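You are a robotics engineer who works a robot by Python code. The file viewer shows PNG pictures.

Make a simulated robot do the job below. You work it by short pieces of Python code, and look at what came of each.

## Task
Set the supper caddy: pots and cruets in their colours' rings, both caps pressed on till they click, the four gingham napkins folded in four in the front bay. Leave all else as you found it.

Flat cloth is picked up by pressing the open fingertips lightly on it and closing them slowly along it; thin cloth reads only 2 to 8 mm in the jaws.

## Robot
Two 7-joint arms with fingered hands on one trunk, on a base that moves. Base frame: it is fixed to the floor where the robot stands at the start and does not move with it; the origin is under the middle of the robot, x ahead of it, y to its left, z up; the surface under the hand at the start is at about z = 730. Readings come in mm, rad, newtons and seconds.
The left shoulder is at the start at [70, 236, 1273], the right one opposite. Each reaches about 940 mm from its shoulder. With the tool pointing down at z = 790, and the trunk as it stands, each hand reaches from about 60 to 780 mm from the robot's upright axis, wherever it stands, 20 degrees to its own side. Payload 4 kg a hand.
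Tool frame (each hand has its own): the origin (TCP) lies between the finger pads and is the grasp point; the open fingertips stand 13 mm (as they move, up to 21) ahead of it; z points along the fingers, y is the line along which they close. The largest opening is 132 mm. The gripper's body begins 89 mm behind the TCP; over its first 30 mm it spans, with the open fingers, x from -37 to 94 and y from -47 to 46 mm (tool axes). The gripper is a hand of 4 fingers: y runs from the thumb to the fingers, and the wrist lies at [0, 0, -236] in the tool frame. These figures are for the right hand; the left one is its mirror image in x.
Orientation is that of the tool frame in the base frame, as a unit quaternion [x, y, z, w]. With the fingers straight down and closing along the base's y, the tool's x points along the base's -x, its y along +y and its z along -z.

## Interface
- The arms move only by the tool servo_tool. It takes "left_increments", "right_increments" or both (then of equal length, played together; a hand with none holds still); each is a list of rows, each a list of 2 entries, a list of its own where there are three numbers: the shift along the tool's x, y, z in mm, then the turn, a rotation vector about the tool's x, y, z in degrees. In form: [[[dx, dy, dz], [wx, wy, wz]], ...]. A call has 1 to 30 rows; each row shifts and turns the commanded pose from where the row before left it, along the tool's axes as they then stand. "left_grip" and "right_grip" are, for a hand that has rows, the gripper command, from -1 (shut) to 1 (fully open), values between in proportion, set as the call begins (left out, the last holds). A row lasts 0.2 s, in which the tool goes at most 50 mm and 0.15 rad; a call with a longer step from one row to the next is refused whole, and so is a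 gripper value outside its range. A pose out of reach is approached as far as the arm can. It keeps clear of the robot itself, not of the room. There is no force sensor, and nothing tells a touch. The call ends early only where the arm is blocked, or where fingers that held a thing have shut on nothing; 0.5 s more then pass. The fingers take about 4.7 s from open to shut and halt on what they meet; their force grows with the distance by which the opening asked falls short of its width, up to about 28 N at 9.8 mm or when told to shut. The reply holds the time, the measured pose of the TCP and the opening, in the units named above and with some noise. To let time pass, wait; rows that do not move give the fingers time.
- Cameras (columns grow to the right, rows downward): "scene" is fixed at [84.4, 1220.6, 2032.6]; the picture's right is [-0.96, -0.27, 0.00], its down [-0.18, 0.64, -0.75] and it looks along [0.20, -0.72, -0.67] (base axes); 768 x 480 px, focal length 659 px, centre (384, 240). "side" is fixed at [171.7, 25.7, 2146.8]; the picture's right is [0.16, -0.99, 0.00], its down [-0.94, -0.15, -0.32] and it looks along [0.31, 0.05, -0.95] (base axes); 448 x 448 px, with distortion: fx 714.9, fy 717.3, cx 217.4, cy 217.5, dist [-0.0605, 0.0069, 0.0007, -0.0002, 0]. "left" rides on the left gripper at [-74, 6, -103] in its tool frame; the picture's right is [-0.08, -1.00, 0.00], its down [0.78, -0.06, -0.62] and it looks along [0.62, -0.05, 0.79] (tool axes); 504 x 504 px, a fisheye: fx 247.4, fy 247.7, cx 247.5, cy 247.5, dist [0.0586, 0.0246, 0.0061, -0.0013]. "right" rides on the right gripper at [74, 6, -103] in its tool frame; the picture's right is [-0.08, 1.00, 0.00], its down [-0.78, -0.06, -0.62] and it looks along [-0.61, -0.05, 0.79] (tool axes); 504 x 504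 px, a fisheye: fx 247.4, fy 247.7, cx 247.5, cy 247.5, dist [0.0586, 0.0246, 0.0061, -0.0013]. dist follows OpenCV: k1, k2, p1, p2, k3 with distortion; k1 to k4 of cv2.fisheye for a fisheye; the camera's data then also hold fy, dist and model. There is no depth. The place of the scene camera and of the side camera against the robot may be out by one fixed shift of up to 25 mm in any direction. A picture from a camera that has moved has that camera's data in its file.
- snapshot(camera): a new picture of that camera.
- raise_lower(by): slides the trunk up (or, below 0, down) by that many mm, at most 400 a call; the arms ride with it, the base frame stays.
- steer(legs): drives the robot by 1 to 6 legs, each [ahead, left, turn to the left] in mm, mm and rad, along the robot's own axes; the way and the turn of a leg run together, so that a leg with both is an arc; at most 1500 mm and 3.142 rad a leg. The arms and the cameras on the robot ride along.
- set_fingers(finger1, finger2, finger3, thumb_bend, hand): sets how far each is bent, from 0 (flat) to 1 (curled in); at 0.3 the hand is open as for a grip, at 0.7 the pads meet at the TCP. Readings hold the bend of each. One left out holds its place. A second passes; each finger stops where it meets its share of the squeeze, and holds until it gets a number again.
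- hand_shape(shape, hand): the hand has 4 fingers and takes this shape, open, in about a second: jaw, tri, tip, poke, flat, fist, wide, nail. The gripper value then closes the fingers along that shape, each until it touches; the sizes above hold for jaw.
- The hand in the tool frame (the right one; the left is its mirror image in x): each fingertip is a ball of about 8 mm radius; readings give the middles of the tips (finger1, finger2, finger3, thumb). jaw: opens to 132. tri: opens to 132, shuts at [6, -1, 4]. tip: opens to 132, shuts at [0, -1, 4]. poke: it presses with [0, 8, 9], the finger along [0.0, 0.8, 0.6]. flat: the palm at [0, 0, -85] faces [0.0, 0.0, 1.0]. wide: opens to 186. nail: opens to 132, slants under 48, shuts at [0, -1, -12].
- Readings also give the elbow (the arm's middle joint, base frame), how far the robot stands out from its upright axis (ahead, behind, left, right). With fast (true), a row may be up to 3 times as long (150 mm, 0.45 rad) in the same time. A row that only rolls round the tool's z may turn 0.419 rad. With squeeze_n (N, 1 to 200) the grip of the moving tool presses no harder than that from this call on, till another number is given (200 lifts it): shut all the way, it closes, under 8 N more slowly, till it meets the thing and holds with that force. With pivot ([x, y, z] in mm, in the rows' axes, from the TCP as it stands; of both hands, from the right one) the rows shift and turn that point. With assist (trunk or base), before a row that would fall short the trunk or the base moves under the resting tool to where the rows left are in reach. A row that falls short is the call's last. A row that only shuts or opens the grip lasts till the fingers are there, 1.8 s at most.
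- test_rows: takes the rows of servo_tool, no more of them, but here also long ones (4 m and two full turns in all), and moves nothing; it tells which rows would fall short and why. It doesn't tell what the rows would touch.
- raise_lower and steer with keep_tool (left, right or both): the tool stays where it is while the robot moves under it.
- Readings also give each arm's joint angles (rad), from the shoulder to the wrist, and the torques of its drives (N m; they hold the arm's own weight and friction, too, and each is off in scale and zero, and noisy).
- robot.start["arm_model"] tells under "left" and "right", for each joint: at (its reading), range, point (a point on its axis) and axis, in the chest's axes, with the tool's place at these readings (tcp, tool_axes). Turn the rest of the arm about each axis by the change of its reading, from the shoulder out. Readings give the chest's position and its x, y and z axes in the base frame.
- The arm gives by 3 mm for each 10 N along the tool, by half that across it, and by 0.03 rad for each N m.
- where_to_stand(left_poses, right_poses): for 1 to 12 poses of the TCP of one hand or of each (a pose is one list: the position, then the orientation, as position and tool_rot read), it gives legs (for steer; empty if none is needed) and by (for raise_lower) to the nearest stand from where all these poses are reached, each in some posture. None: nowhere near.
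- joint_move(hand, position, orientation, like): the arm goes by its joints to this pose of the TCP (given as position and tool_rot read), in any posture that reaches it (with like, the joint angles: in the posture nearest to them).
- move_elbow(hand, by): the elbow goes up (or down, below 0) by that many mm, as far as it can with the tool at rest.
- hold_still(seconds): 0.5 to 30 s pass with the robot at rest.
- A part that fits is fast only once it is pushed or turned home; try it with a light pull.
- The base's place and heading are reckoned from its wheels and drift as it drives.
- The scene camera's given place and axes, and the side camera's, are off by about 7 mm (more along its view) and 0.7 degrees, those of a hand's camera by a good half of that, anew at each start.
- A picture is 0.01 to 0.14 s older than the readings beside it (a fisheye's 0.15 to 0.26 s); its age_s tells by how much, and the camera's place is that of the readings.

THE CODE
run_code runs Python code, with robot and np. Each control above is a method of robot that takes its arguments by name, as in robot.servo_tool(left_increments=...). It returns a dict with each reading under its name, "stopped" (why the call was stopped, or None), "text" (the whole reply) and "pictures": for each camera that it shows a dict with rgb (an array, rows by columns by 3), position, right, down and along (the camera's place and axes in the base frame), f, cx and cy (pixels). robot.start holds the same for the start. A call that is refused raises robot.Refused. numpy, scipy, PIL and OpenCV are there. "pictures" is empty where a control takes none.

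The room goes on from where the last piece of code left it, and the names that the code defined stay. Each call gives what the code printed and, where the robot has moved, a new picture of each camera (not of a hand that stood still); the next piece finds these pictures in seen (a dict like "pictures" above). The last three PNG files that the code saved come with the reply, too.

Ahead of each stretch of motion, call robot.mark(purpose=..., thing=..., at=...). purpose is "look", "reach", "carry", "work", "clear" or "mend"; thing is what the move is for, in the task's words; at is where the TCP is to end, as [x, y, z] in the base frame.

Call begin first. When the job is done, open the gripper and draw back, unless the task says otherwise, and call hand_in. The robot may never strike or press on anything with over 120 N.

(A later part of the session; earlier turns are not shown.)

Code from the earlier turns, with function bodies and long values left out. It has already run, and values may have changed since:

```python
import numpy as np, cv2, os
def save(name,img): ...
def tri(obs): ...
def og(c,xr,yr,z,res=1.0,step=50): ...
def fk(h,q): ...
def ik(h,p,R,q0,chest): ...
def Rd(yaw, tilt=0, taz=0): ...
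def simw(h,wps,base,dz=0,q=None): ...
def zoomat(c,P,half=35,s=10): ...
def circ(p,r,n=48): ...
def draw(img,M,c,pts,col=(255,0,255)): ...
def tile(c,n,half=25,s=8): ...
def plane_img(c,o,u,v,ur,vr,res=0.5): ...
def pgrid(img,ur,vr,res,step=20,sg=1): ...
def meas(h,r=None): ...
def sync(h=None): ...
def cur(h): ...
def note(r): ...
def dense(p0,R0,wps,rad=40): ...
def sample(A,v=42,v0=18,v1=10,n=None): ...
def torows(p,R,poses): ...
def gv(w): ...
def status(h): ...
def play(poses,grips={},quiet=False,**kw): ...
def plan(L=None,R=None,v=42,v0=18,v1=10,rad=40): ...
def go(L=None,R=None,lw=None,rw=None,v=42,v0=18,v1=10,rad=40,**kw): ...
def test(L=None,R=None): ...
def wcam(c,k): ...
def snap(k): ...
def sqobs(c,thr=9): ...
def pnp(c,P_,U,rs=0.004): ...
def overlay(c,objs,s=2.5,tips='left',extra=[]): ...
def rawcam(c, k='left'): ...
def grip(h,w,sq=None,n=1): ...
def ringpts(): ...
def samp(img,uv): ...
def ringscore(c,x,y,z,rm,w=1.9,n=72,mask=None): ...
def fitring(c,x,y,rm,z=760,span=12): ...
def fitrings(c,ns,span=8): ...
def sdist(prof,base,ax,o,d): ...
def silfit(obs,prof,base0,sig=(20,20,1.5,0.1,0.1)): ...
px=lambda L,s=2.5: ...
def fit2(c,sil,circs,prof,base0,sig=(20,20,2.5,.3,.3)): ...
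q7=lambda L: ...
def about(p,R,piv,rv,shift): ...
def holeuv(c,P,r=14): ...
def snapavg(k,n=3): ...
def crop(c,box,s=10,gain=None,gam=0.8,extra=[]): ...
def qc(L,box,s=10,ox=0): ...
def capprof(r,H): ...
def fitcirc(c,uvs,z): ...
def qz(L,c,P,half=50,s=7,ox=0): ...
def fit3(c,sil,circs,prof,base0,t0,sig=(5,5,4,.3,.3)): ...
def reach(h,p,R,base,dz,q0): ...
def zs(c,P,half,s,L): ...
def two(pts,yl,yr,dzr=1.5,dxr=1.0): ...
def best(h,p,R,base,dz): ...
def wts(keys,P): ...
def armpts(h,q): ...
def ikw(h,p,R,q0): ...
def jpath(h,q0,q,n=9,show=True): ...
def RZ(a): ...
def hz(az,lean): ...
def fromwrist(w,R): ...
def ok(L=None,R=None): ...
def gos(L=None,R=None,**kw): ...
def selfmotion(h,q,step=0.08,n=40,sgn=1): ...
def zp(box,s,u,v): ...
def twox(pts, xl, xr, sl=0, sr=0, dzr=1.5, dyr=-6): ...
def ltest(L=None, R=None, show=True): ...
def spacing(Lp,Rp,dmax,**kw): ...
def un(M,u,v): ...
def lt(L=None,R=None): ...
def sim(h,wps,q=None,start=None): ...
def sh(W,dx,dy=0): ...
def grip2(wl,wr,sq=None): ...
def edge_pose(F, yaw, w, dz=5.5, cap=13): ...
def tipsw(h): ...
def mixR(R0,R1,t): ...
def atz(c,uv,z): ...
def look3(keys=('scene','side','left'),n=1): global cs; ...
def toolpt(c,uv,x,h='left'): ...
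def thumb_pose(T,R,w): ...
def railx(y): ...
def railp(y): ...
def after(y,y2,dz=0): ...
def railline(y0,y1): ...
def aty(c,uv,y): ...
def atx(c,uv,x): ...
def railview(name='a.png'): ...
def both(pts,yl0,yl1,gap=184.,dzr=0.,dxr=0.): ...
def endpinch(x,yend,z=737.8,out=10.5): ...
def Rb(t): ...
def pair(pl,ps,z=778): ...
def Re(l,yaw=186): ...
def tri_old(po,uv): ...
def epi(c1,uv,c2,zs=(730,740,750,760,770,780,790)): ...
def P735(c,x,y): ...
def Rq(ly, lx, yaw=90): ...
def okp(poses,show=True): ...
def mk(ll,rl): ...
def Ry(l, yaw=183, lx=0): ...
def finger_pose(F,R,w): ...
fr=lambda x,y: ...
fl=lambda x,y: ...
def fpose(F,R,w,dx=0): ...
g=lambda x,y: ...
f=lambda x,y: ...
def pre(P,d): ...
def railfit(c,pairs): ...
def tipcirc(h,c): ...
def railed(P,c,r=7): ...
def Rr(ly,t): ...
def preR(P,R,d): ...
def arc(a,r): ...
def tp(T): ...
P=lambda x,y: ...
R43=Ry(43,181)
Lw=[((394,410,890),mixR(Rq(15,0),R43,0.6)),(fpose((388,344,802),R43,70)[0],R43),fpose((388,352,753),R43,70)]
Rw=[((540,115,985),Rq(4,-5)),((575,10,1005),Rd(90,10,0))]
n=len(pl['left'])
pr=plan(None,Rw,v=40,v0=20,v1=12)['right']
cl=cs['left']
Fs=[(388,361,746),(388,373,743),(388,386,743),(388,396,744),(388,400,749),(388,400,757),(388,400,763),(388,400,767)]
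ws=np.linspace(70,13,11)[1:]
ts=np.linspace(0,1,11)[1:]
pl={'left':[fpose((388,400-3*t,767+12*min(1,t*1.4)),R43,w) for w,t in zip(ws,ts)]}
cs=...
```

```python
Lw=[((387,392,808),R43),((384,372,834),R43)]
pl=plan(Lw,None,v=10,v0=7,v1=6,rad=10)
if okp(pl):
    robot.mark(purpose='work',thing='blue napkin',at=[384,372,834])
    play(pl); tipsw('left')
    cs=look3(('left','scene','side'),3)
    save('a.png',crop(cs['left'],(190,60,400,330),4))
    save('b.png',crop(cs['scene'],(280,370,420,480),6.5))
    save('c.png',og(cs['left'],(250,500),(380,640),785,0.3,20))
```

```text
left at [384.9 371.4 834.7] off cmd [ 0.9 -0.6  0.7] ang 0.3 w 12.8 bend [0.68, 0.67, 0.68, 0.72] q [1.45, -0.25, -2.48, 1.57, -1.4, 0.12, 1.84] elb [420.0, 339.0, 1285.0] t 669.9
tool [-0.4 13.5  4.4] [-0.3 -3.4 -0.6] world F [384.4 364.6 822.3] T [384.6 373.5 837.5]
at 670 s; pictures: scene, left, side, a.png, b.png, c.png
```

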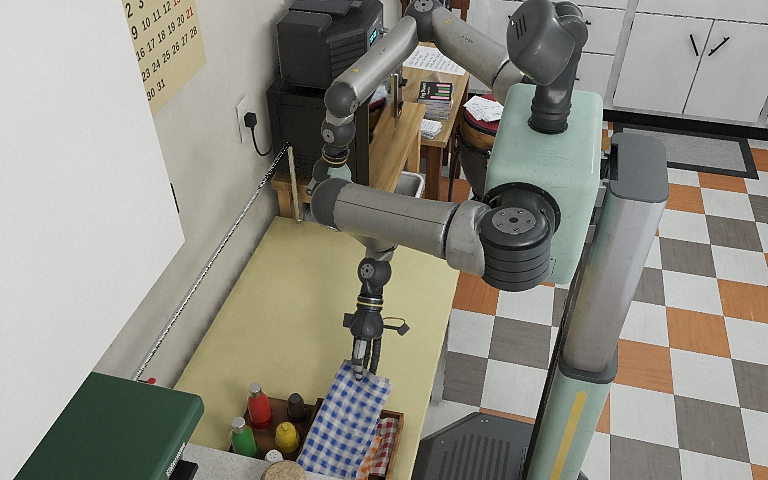

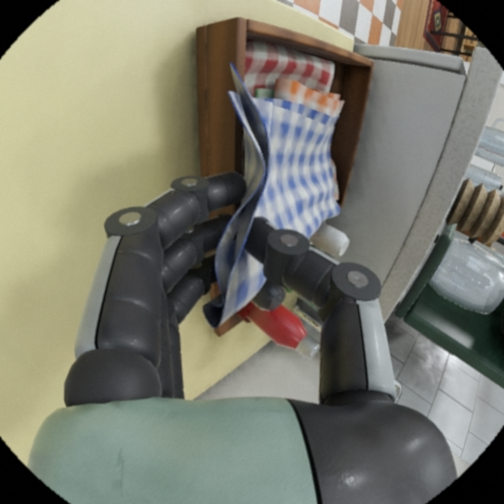

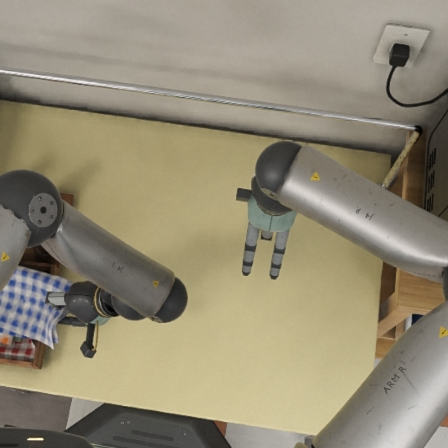

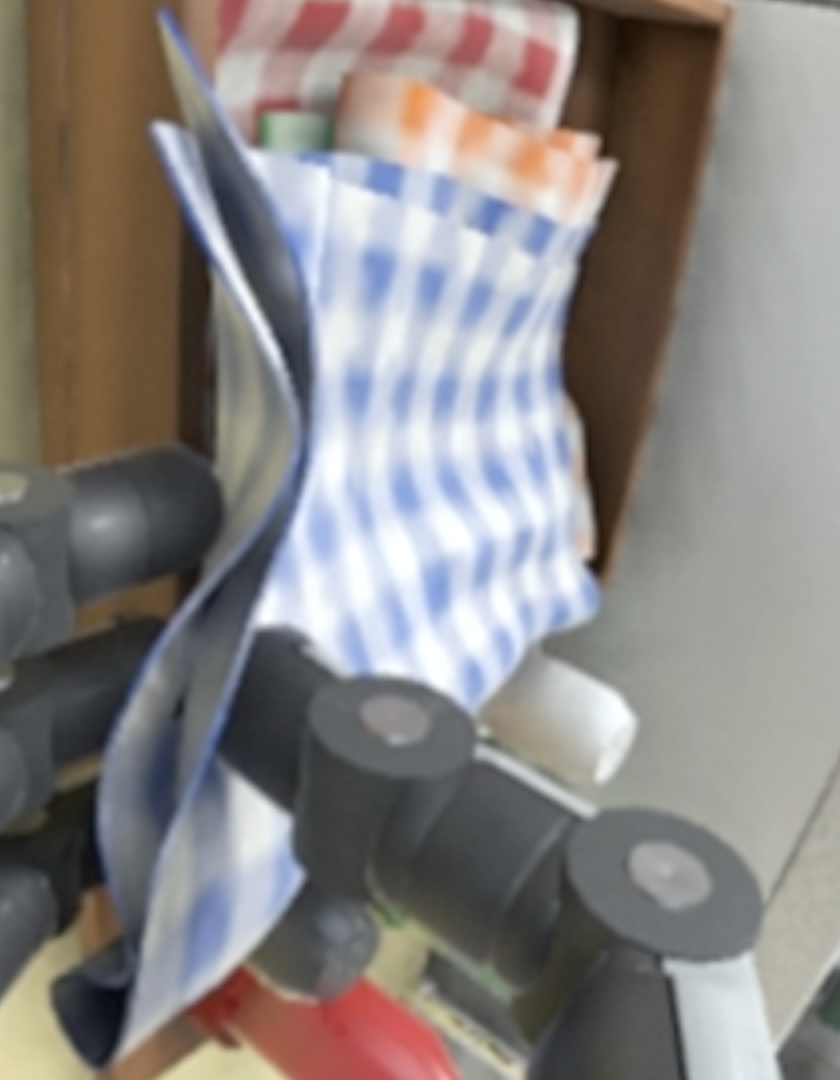

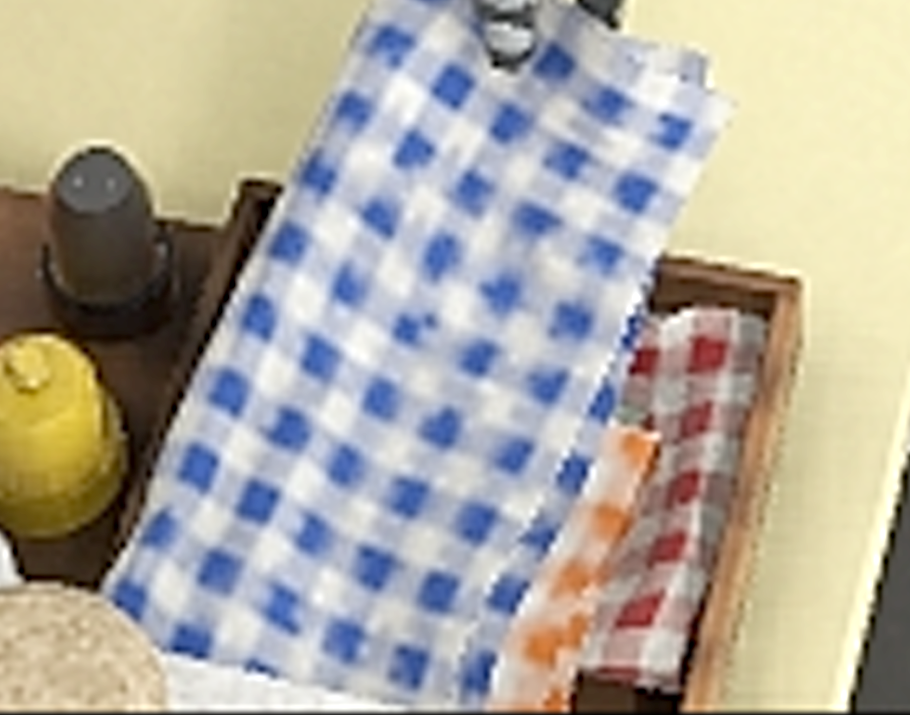

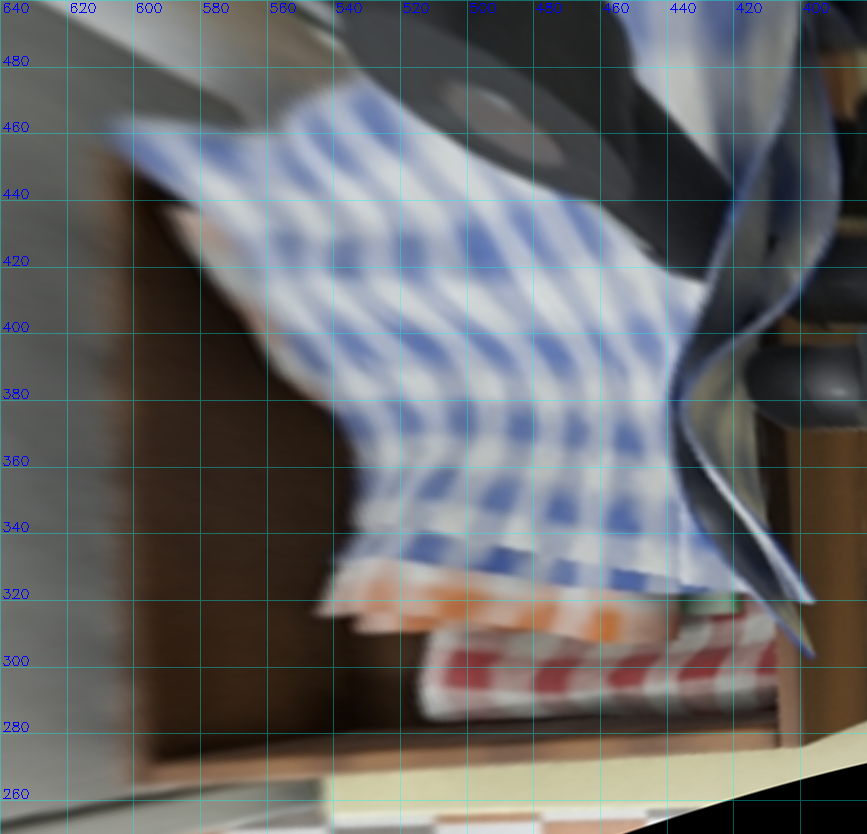

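```python
Lw=[((387,400,853),Ry(36,181)),((393,446,867),Ry(24,180)),((399,490,861),Ry(12,179)),((403,519,842),Ry(3,178))]
pl=plan(Lw,None,v=17,v0=9,v1=9,rad=20)
if okp(pl):
    robot.mark(purpose='work',thing='blue napkin',at=[405,545,805])
    play(pl); tipsw('left')
    cs=look3(('left','scene','side'),3)
    save('a.png',crop(cs['left'],(120,50,380,330),3.8))
    save('b.png',crop(cs['scene'],(280,370,420,480),6.5))
    save('c.png',og(cs['left'],(280,470),(400,620),785,0.25,10))
```

```text
left at [403.3 518.4 842.4] off cmd [ 0.3 -0.6  0.4] ang 0.3 w 12.8 bend [0.68, 0.67, 0.68, 0.72] q [1.6, 0.95, -2.33, 2.04, -0.92, -0.32, 0.95] elb [314.0, 714.0, 1334.0] t 673.9
tool [-0.4 13.5  4.4] [-0.3 -3.4 -0.6] world F [402.4 505.2 837.3] T [403.1 521.8 843.2]
at 674 s; pictures: scene, left, side, a.png, b.png, c.png
```

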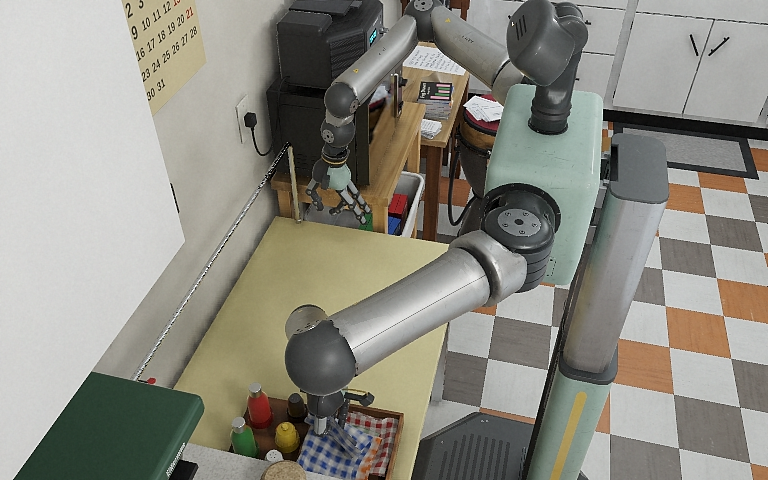

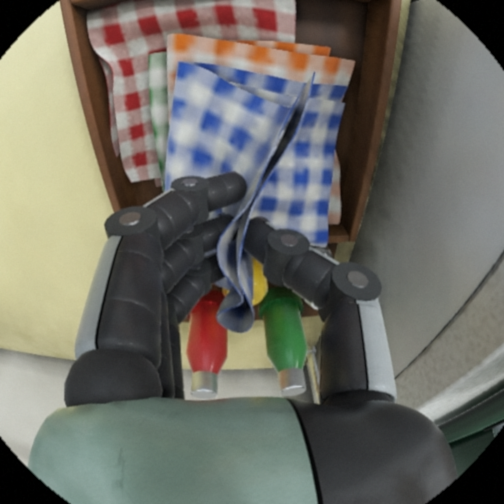

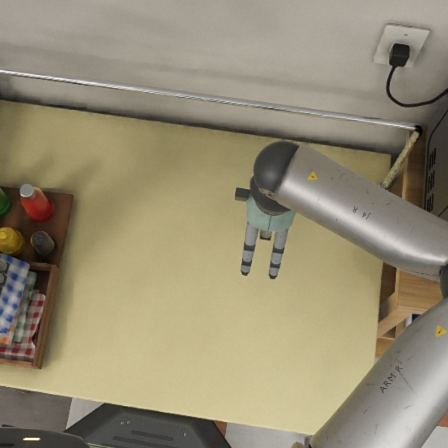

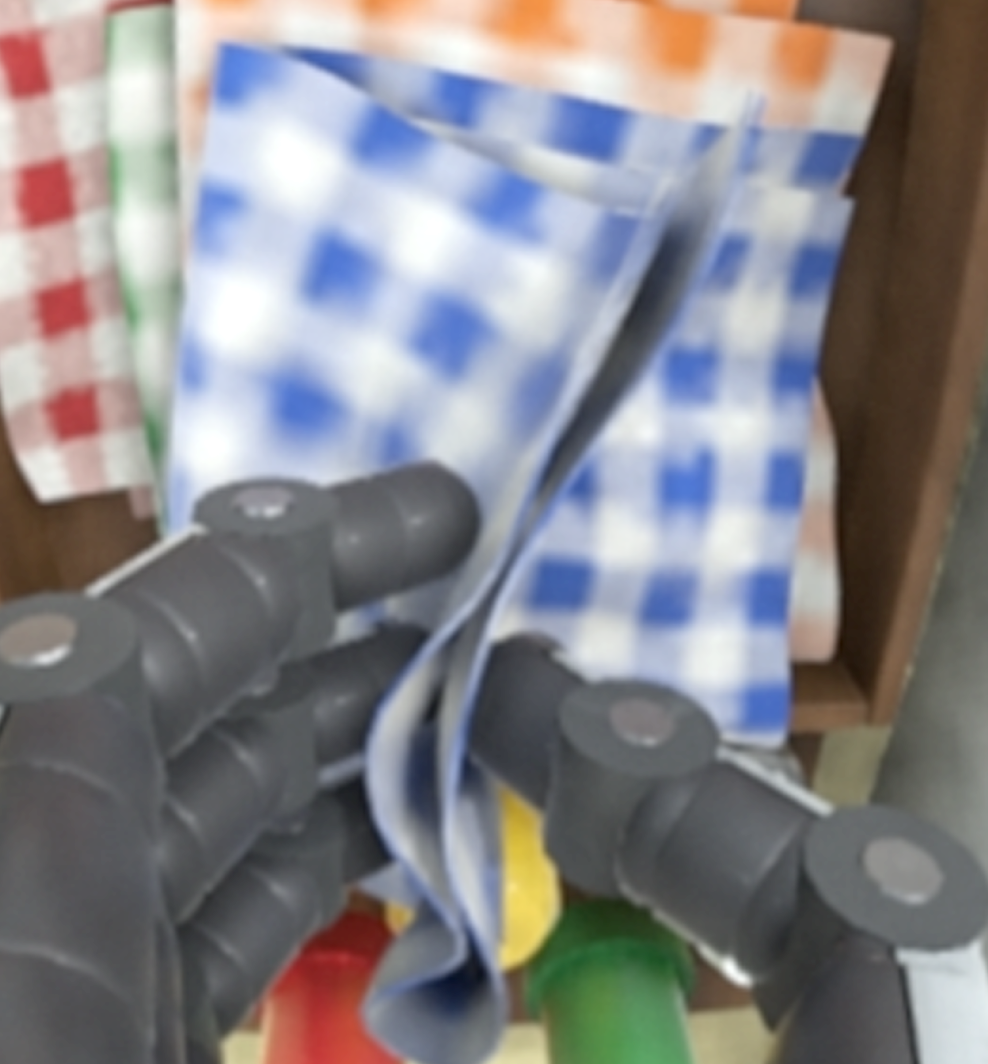

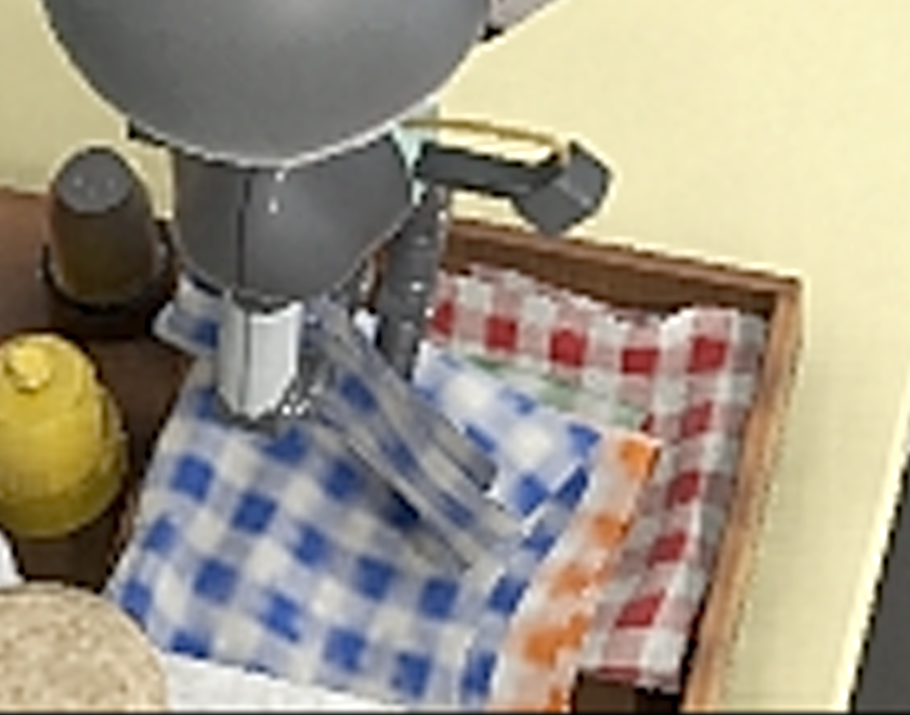

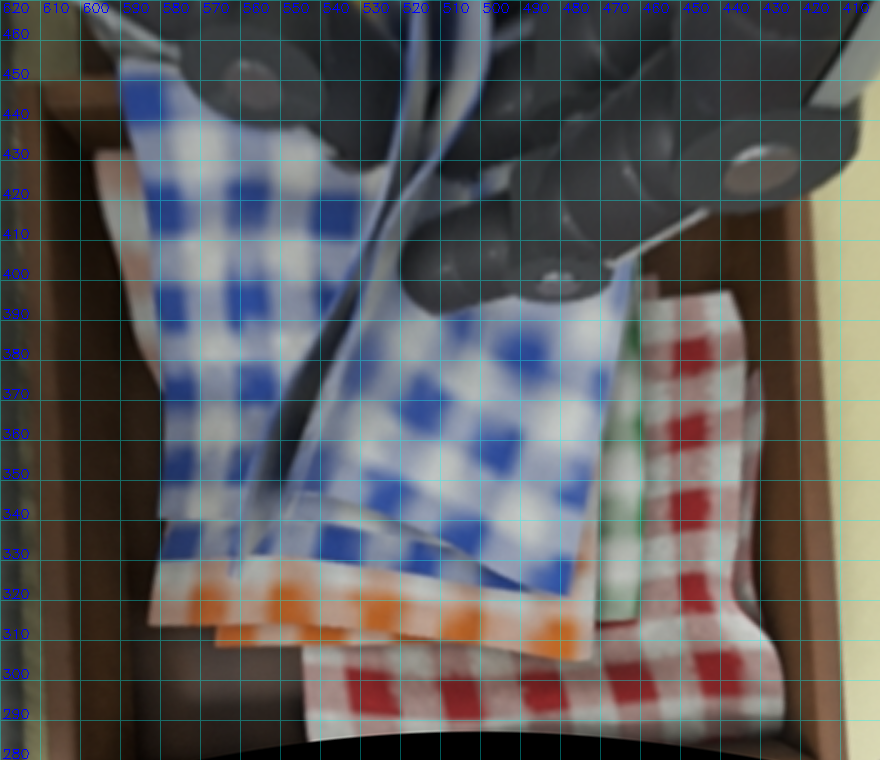

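```python
Lw=[((404,530,829),Ry(-3,184)),((404,538,815),Ry(-9,189)),((404,541,805),Ry(-14,191))]
pl=plan(Lw,None,v=10,v0=8,v1=6,rad=10)
if okp(pl):
    robot.mark(purpose='work',thing='blue napkin',at=[404,541,805])
    play(pl); tipsw('left')
    cs=look3(('left','scene'),3); cl=cs['left']
    save('a.png',crop(cl,(40,40,380,340),3.3))
    save('c.png',og(cl,(280,470),(400,620),787,0.25,10))
```

```text
left at [404.1 541.  805.4] off cmd [0.1 0.  0.4] ang 0.3 w 12.8 bend [0.68, 0.67, 0.68, 0.73] q [1.33, 1.21, -2.12, 1.86, -0.7, -0.08, 0.73] elb [234.0, 759.0, 1298.0] t 677.0
tool [-0.4 13.5  4.4] [-0.3 -3.4 -0.6] world F [406.3 527.  804.4] T [403.2 544.3 805.2]
at 677 s; pictures: scene, left, side, a.png, c.png
```

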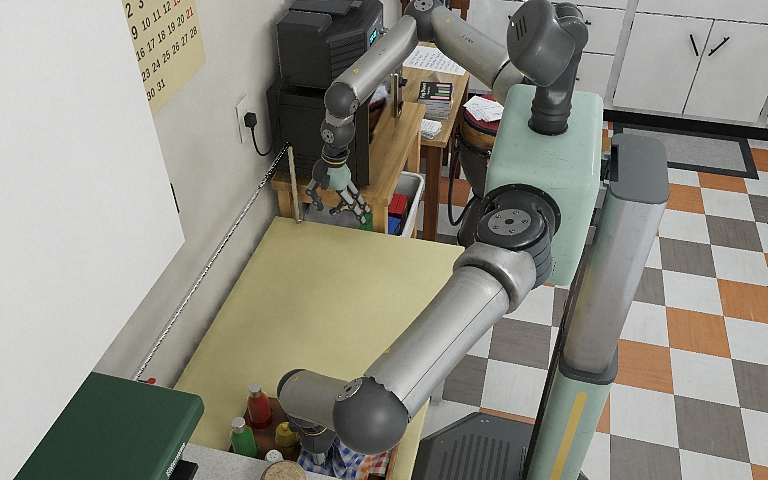

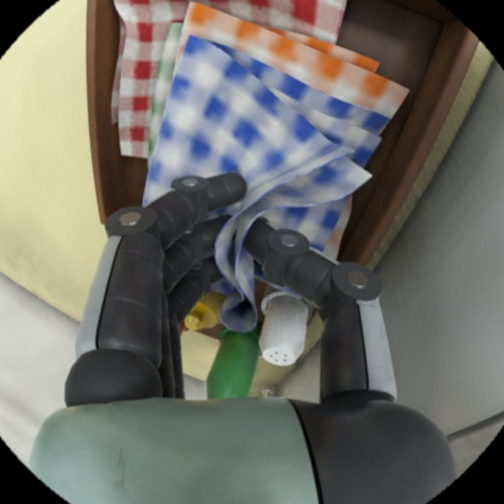

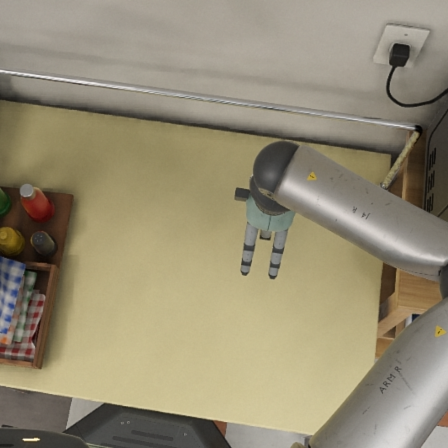

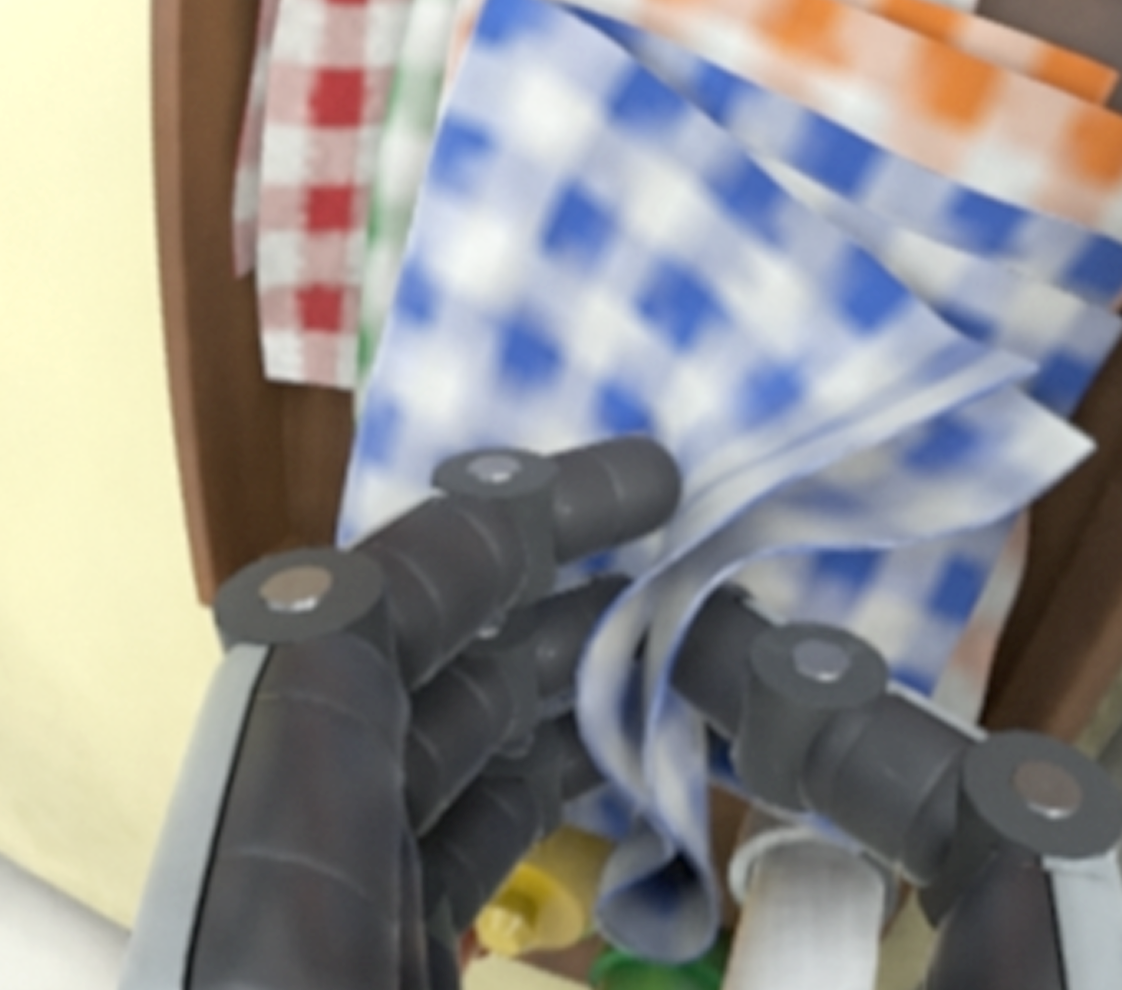

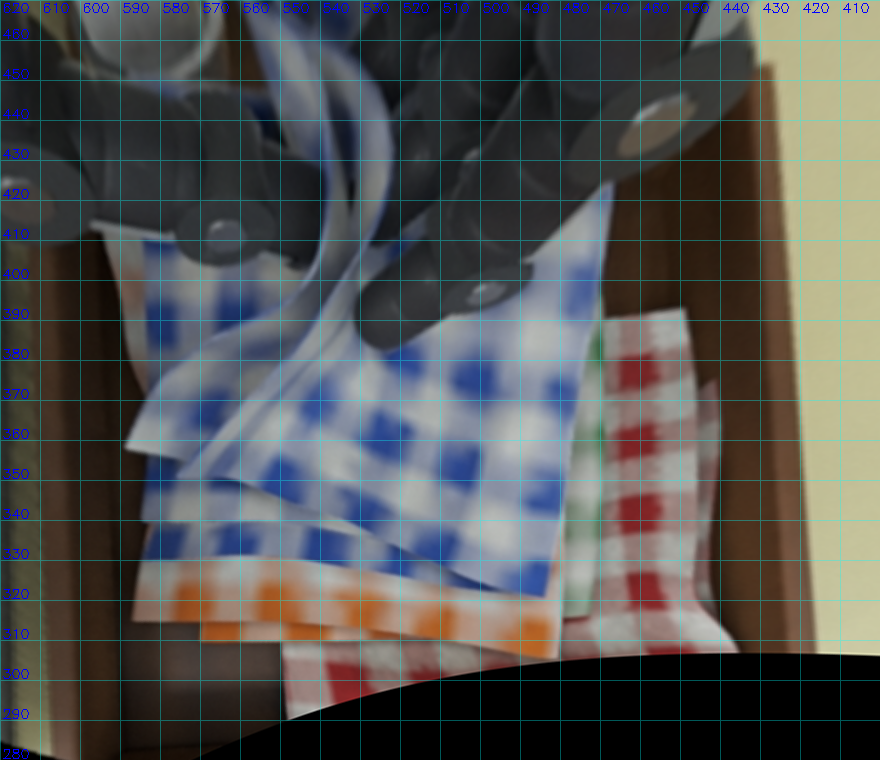

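```python
sd=snapavg('side',4); sc=snapavg('scene',4)
save('a.png',og(sd,(280,490),(390,520),790,0.22,10))
save('b.png',crop(sc,(280,400,400,480),8))
save('c.png',og(cl,(300,480),(450,620),805,0.2,10))
```

```text
at 677 s; pictures: a.png, b.png, c.png
```

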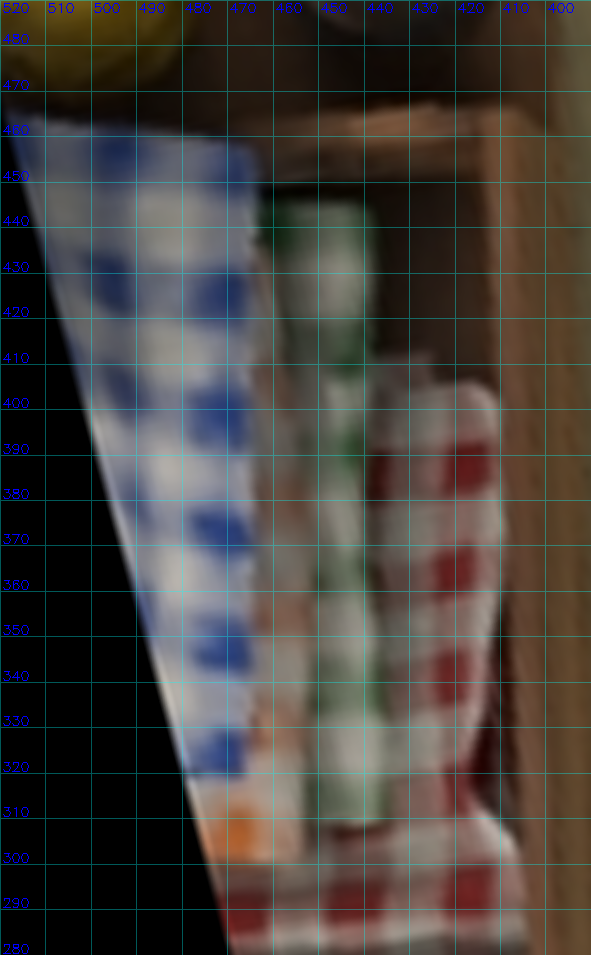

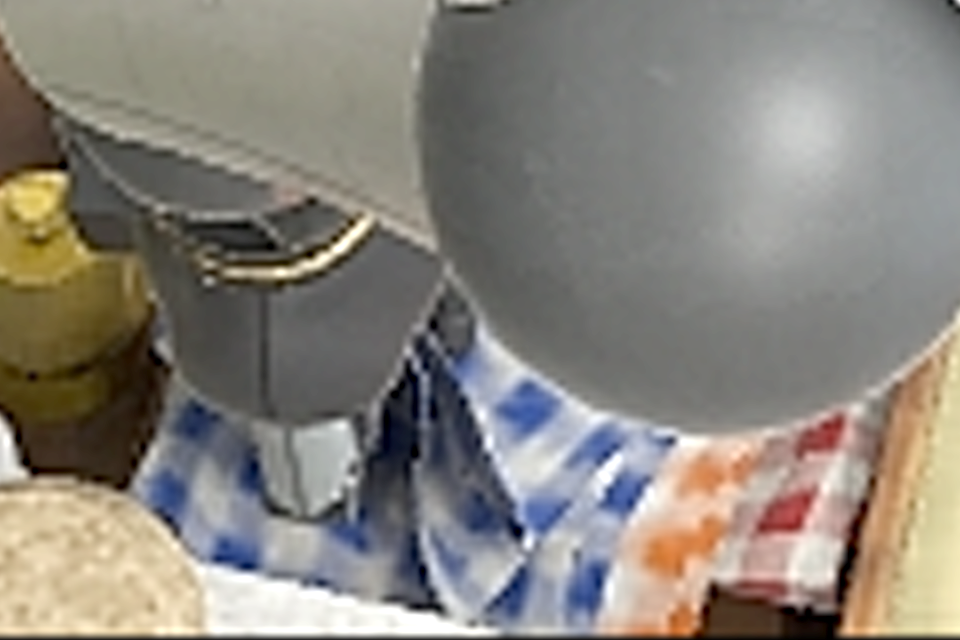

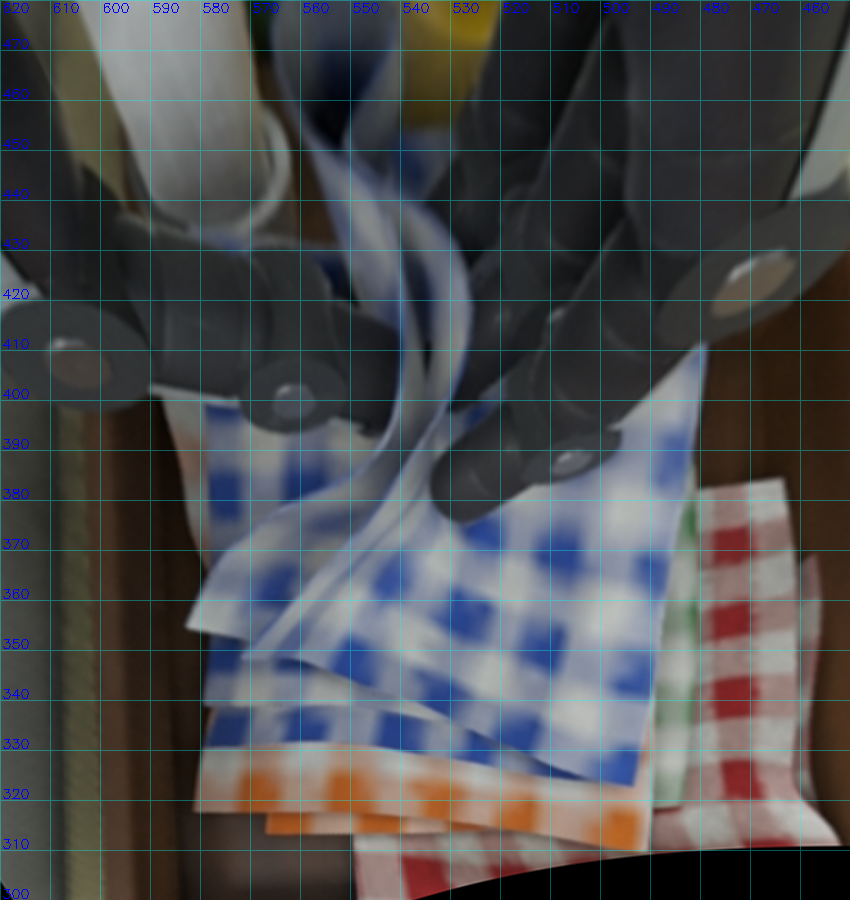

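```python
Lw=[((400,537,814),Ry(-12,191)),((394,537,816),Ry(-12,190)),((390,540,810),Ry(-13,189)),((391,542,803),Ry(-14,188))]
pl=plan(Lw,None,v=7,v0=6,v1=5,rad=6)
if okp(pl):
    robot.mark(purpose='work',thing='blue napkin',at=[391,542,803])
    play(pl); tipsw('left')
    cs=look3(('left','side'),3); cl=cs['left']
    save('a.png',og(cs['side'],(280,490),(390,520),790,0.25,10))
    save('c.png',og(cl,(280,470),(400,620),787,0.25,10))
```

```text
left at [391.2 541.9 803.2] off cmd [ 0.2 -0.1  0.2] ang 0.1 w 12.8 bend [0.68, 0.67, 0.68, 0.73] q [1.32, 1.23, -2.12, 1.89, -0.69, -0.1, 0.67] elb [225.0, 763.0, 1298.0] t 678.7
tool [-0.4 13.5  4.4] [-0.3 -3.4 -0.6] world F [392.7 527.8 802.2] T [390.4 545.3 803. ]
at 679 s; pictures: scene, left, side, a.png, c.png
```

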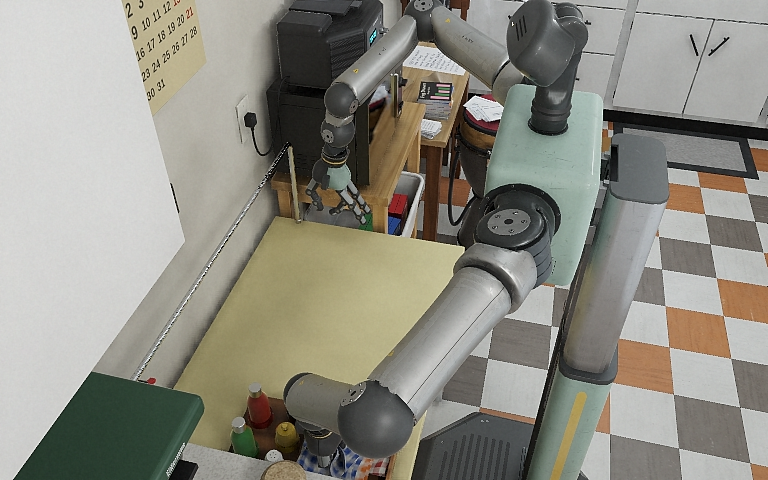

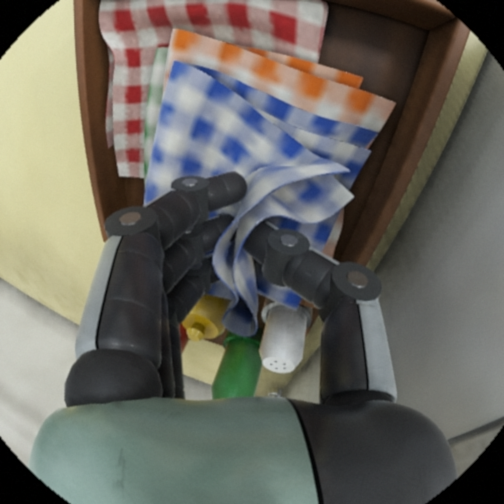

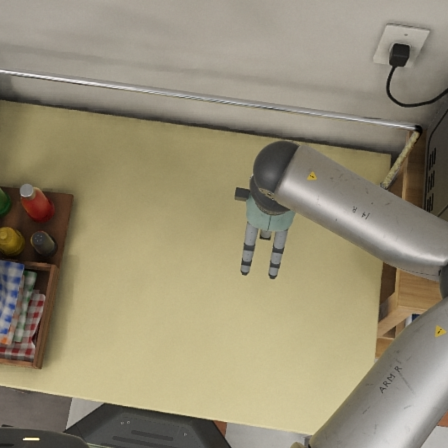

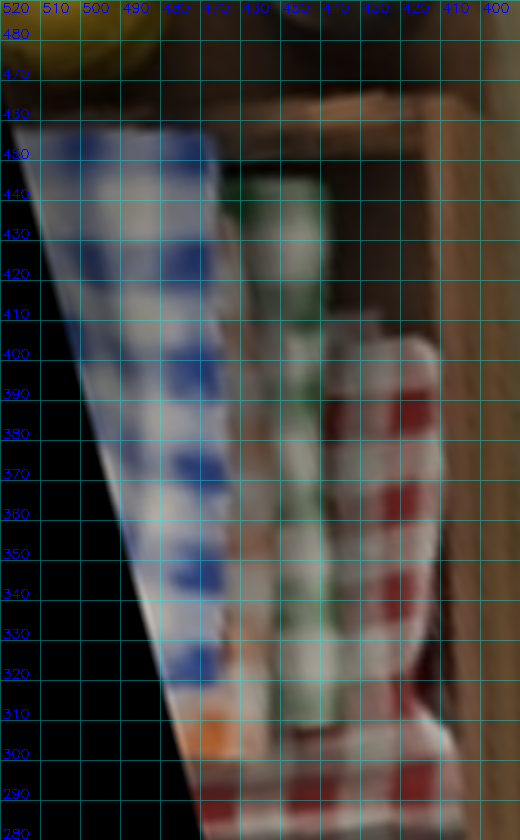

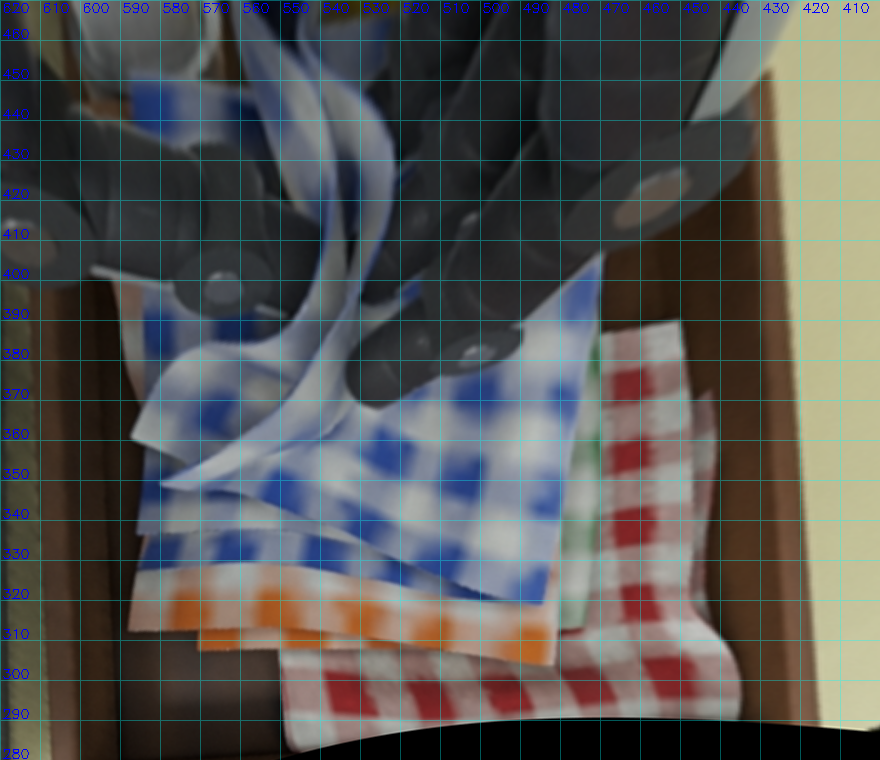

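```python
robot.mark(purpose='clear',thing='blue napkin',at=[388,550,880])
grip('left',24)
Lw=[((389,551,808),Ry(-10,187)),((386,563,815),Ry(-5,186)),((386,565,834),Ry(0,185)),((388,548,880),Ry(5,183))]
pl=plan(Lw,None,v=13,v0=7,v1=12,rad=10)
if okp(pl):
    play(pl); tipsw('left')
    cs=look3(('left','scene'),3); cl=cs['left']
    save('a.png',crop(cl,(80,40,380,330),3.6))
    save('c.png',og(cl,(270,480),(400,620),790,0.25,10))
```

```text
left grip -> 24.8 [0.63, 0.62, 0.63, 0.62] None t 679.5
left at [388.5 546.9 880.2] off cmd [ 0.5 -1.1  0.2] ang 0.3 w 24.0 bend [0.63, 0.63, 0.63, 0.62] q [1.51, 1.13, -2.08, 2.13, -1.17, -0.36, 1.0] elb [266.0, 746.0, 1324.0] t 682.2
tool [ 0.1 20.   7. ] [ -0.4 -21.9   3.1] world F [389.6 527.6 871.5] T [386.9 568.9 879. ]
at 682 s; pictures: scene, left, side, a.png, c.png
```

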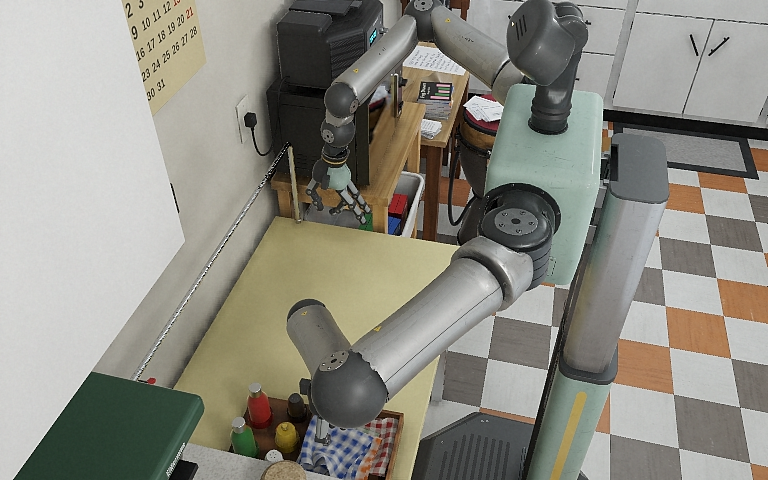

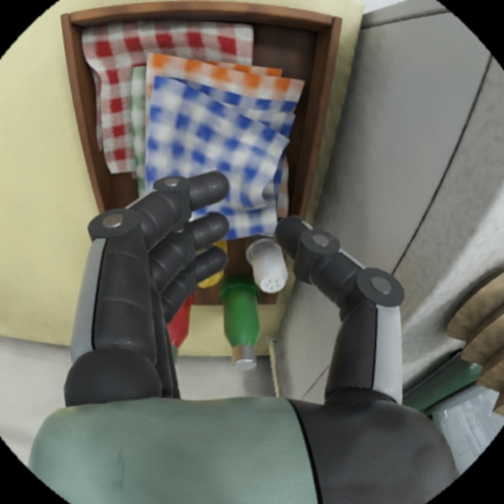

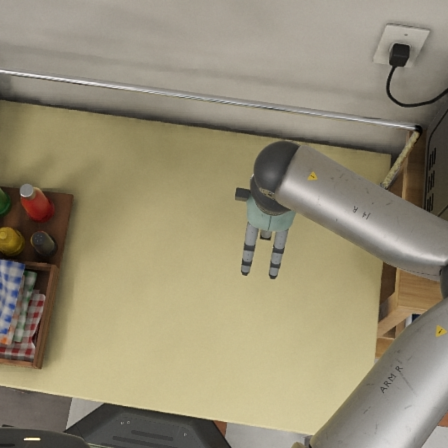

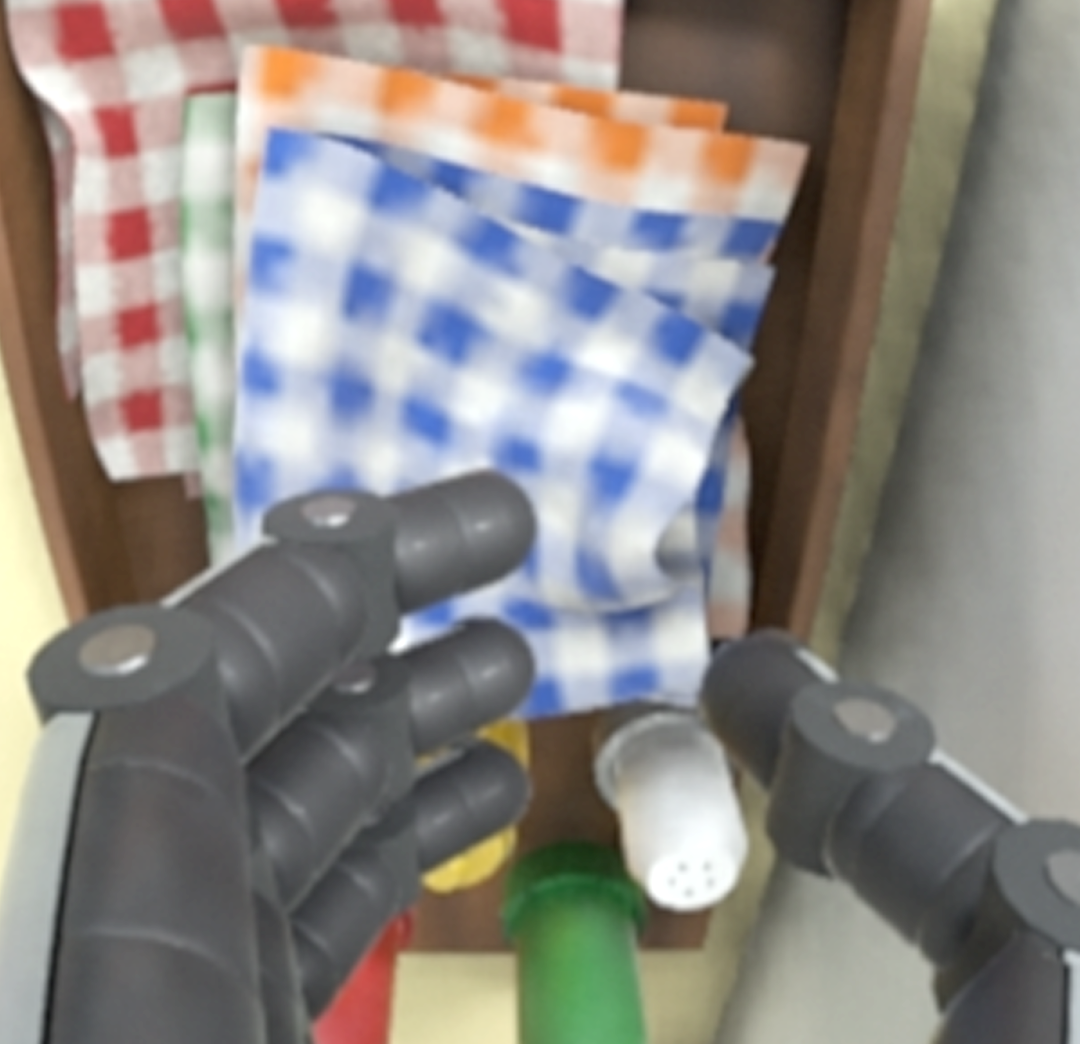

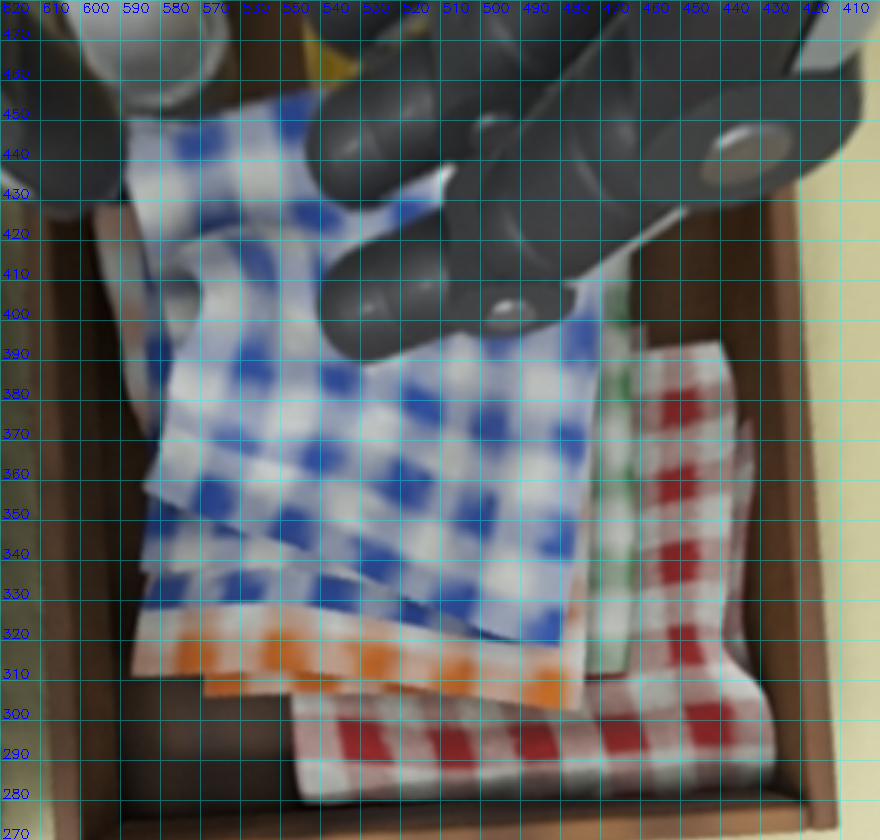

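```python
sc=snapavg('scene',5); cl=snapavg('left',4)
save('a.png',crop(sc,(290,415,390,480),11))
save('b.png',crop(cl,(225,85,315,250),6.5))
```

```text
at 682 s; pictures: a.png, b.png
```

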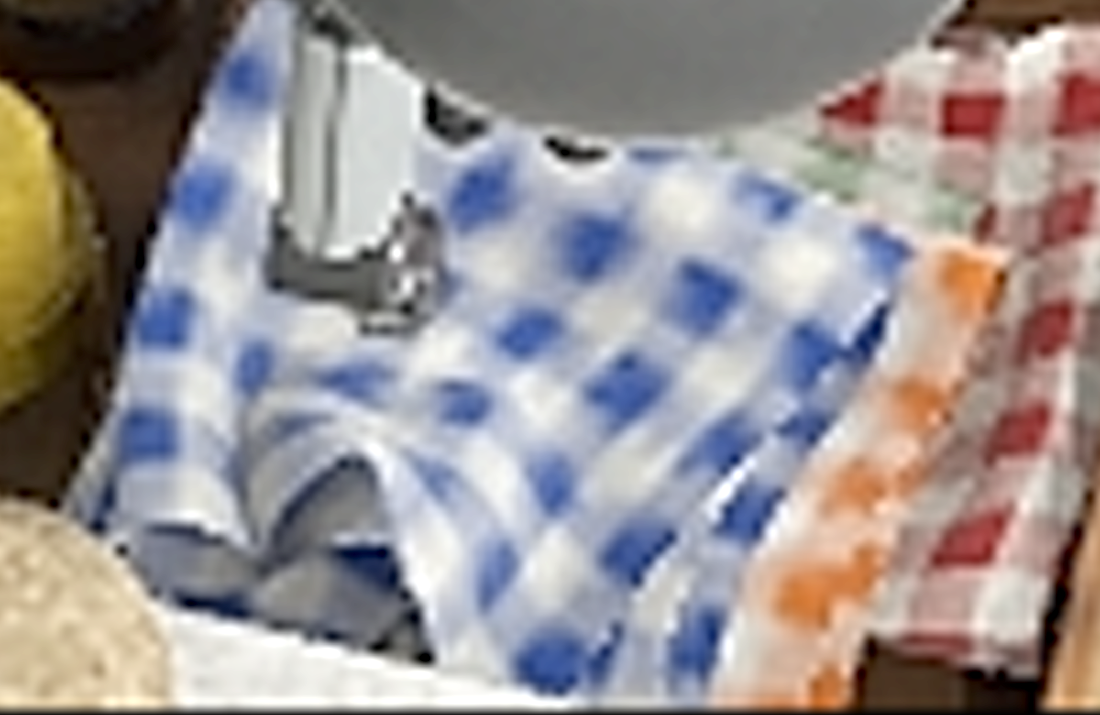

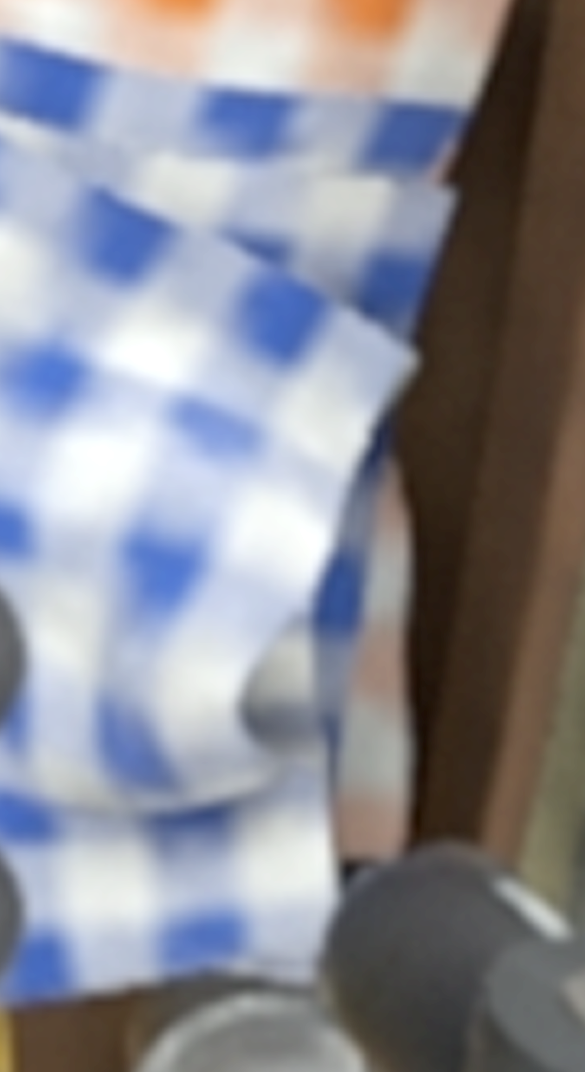

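```python
for nm,a,b in [('corner cell',(268.4,133.5),(340.5,475.5)),('2nd cell',(243.8,121.2),(347.9,465.2)),('far cell',(255.8,228.8),(303.2,454.7)),('arch',(262.4,192.7),(322.7,456.4)),('crease corner',(80+268/3.6,40+130/3.6),(290+912/11,415+255/11)),('orange corner',(80+247/3.6,40+47/3.6),(290+1005/11,415+255/11)),('cell 3',(225+215/6.5,85+425/6.5),(290+495/11,415+572/11))]:
    p,e=tri([(cl,a),(sc,b)]); print(nm,p.round(),np.round(e,1))
```

```text
corner cell [361. 572. 763.] [0.7 0.7]
2nd cell [352. 549. 768.] [0.8 0.8]
far cell [441. 568. 797.] [2.2 2.2]
arch [399. 566. 808.] [1.2 1.2]
crease corner [319. 475. 771.] [0.1 0.1]
orange corner [301. 471. 771.] [0. 0.]
cell 3 [375. 563. 774.] [1.2 1.2]
at 682 s; pictures: none, as the robot has not moved
```

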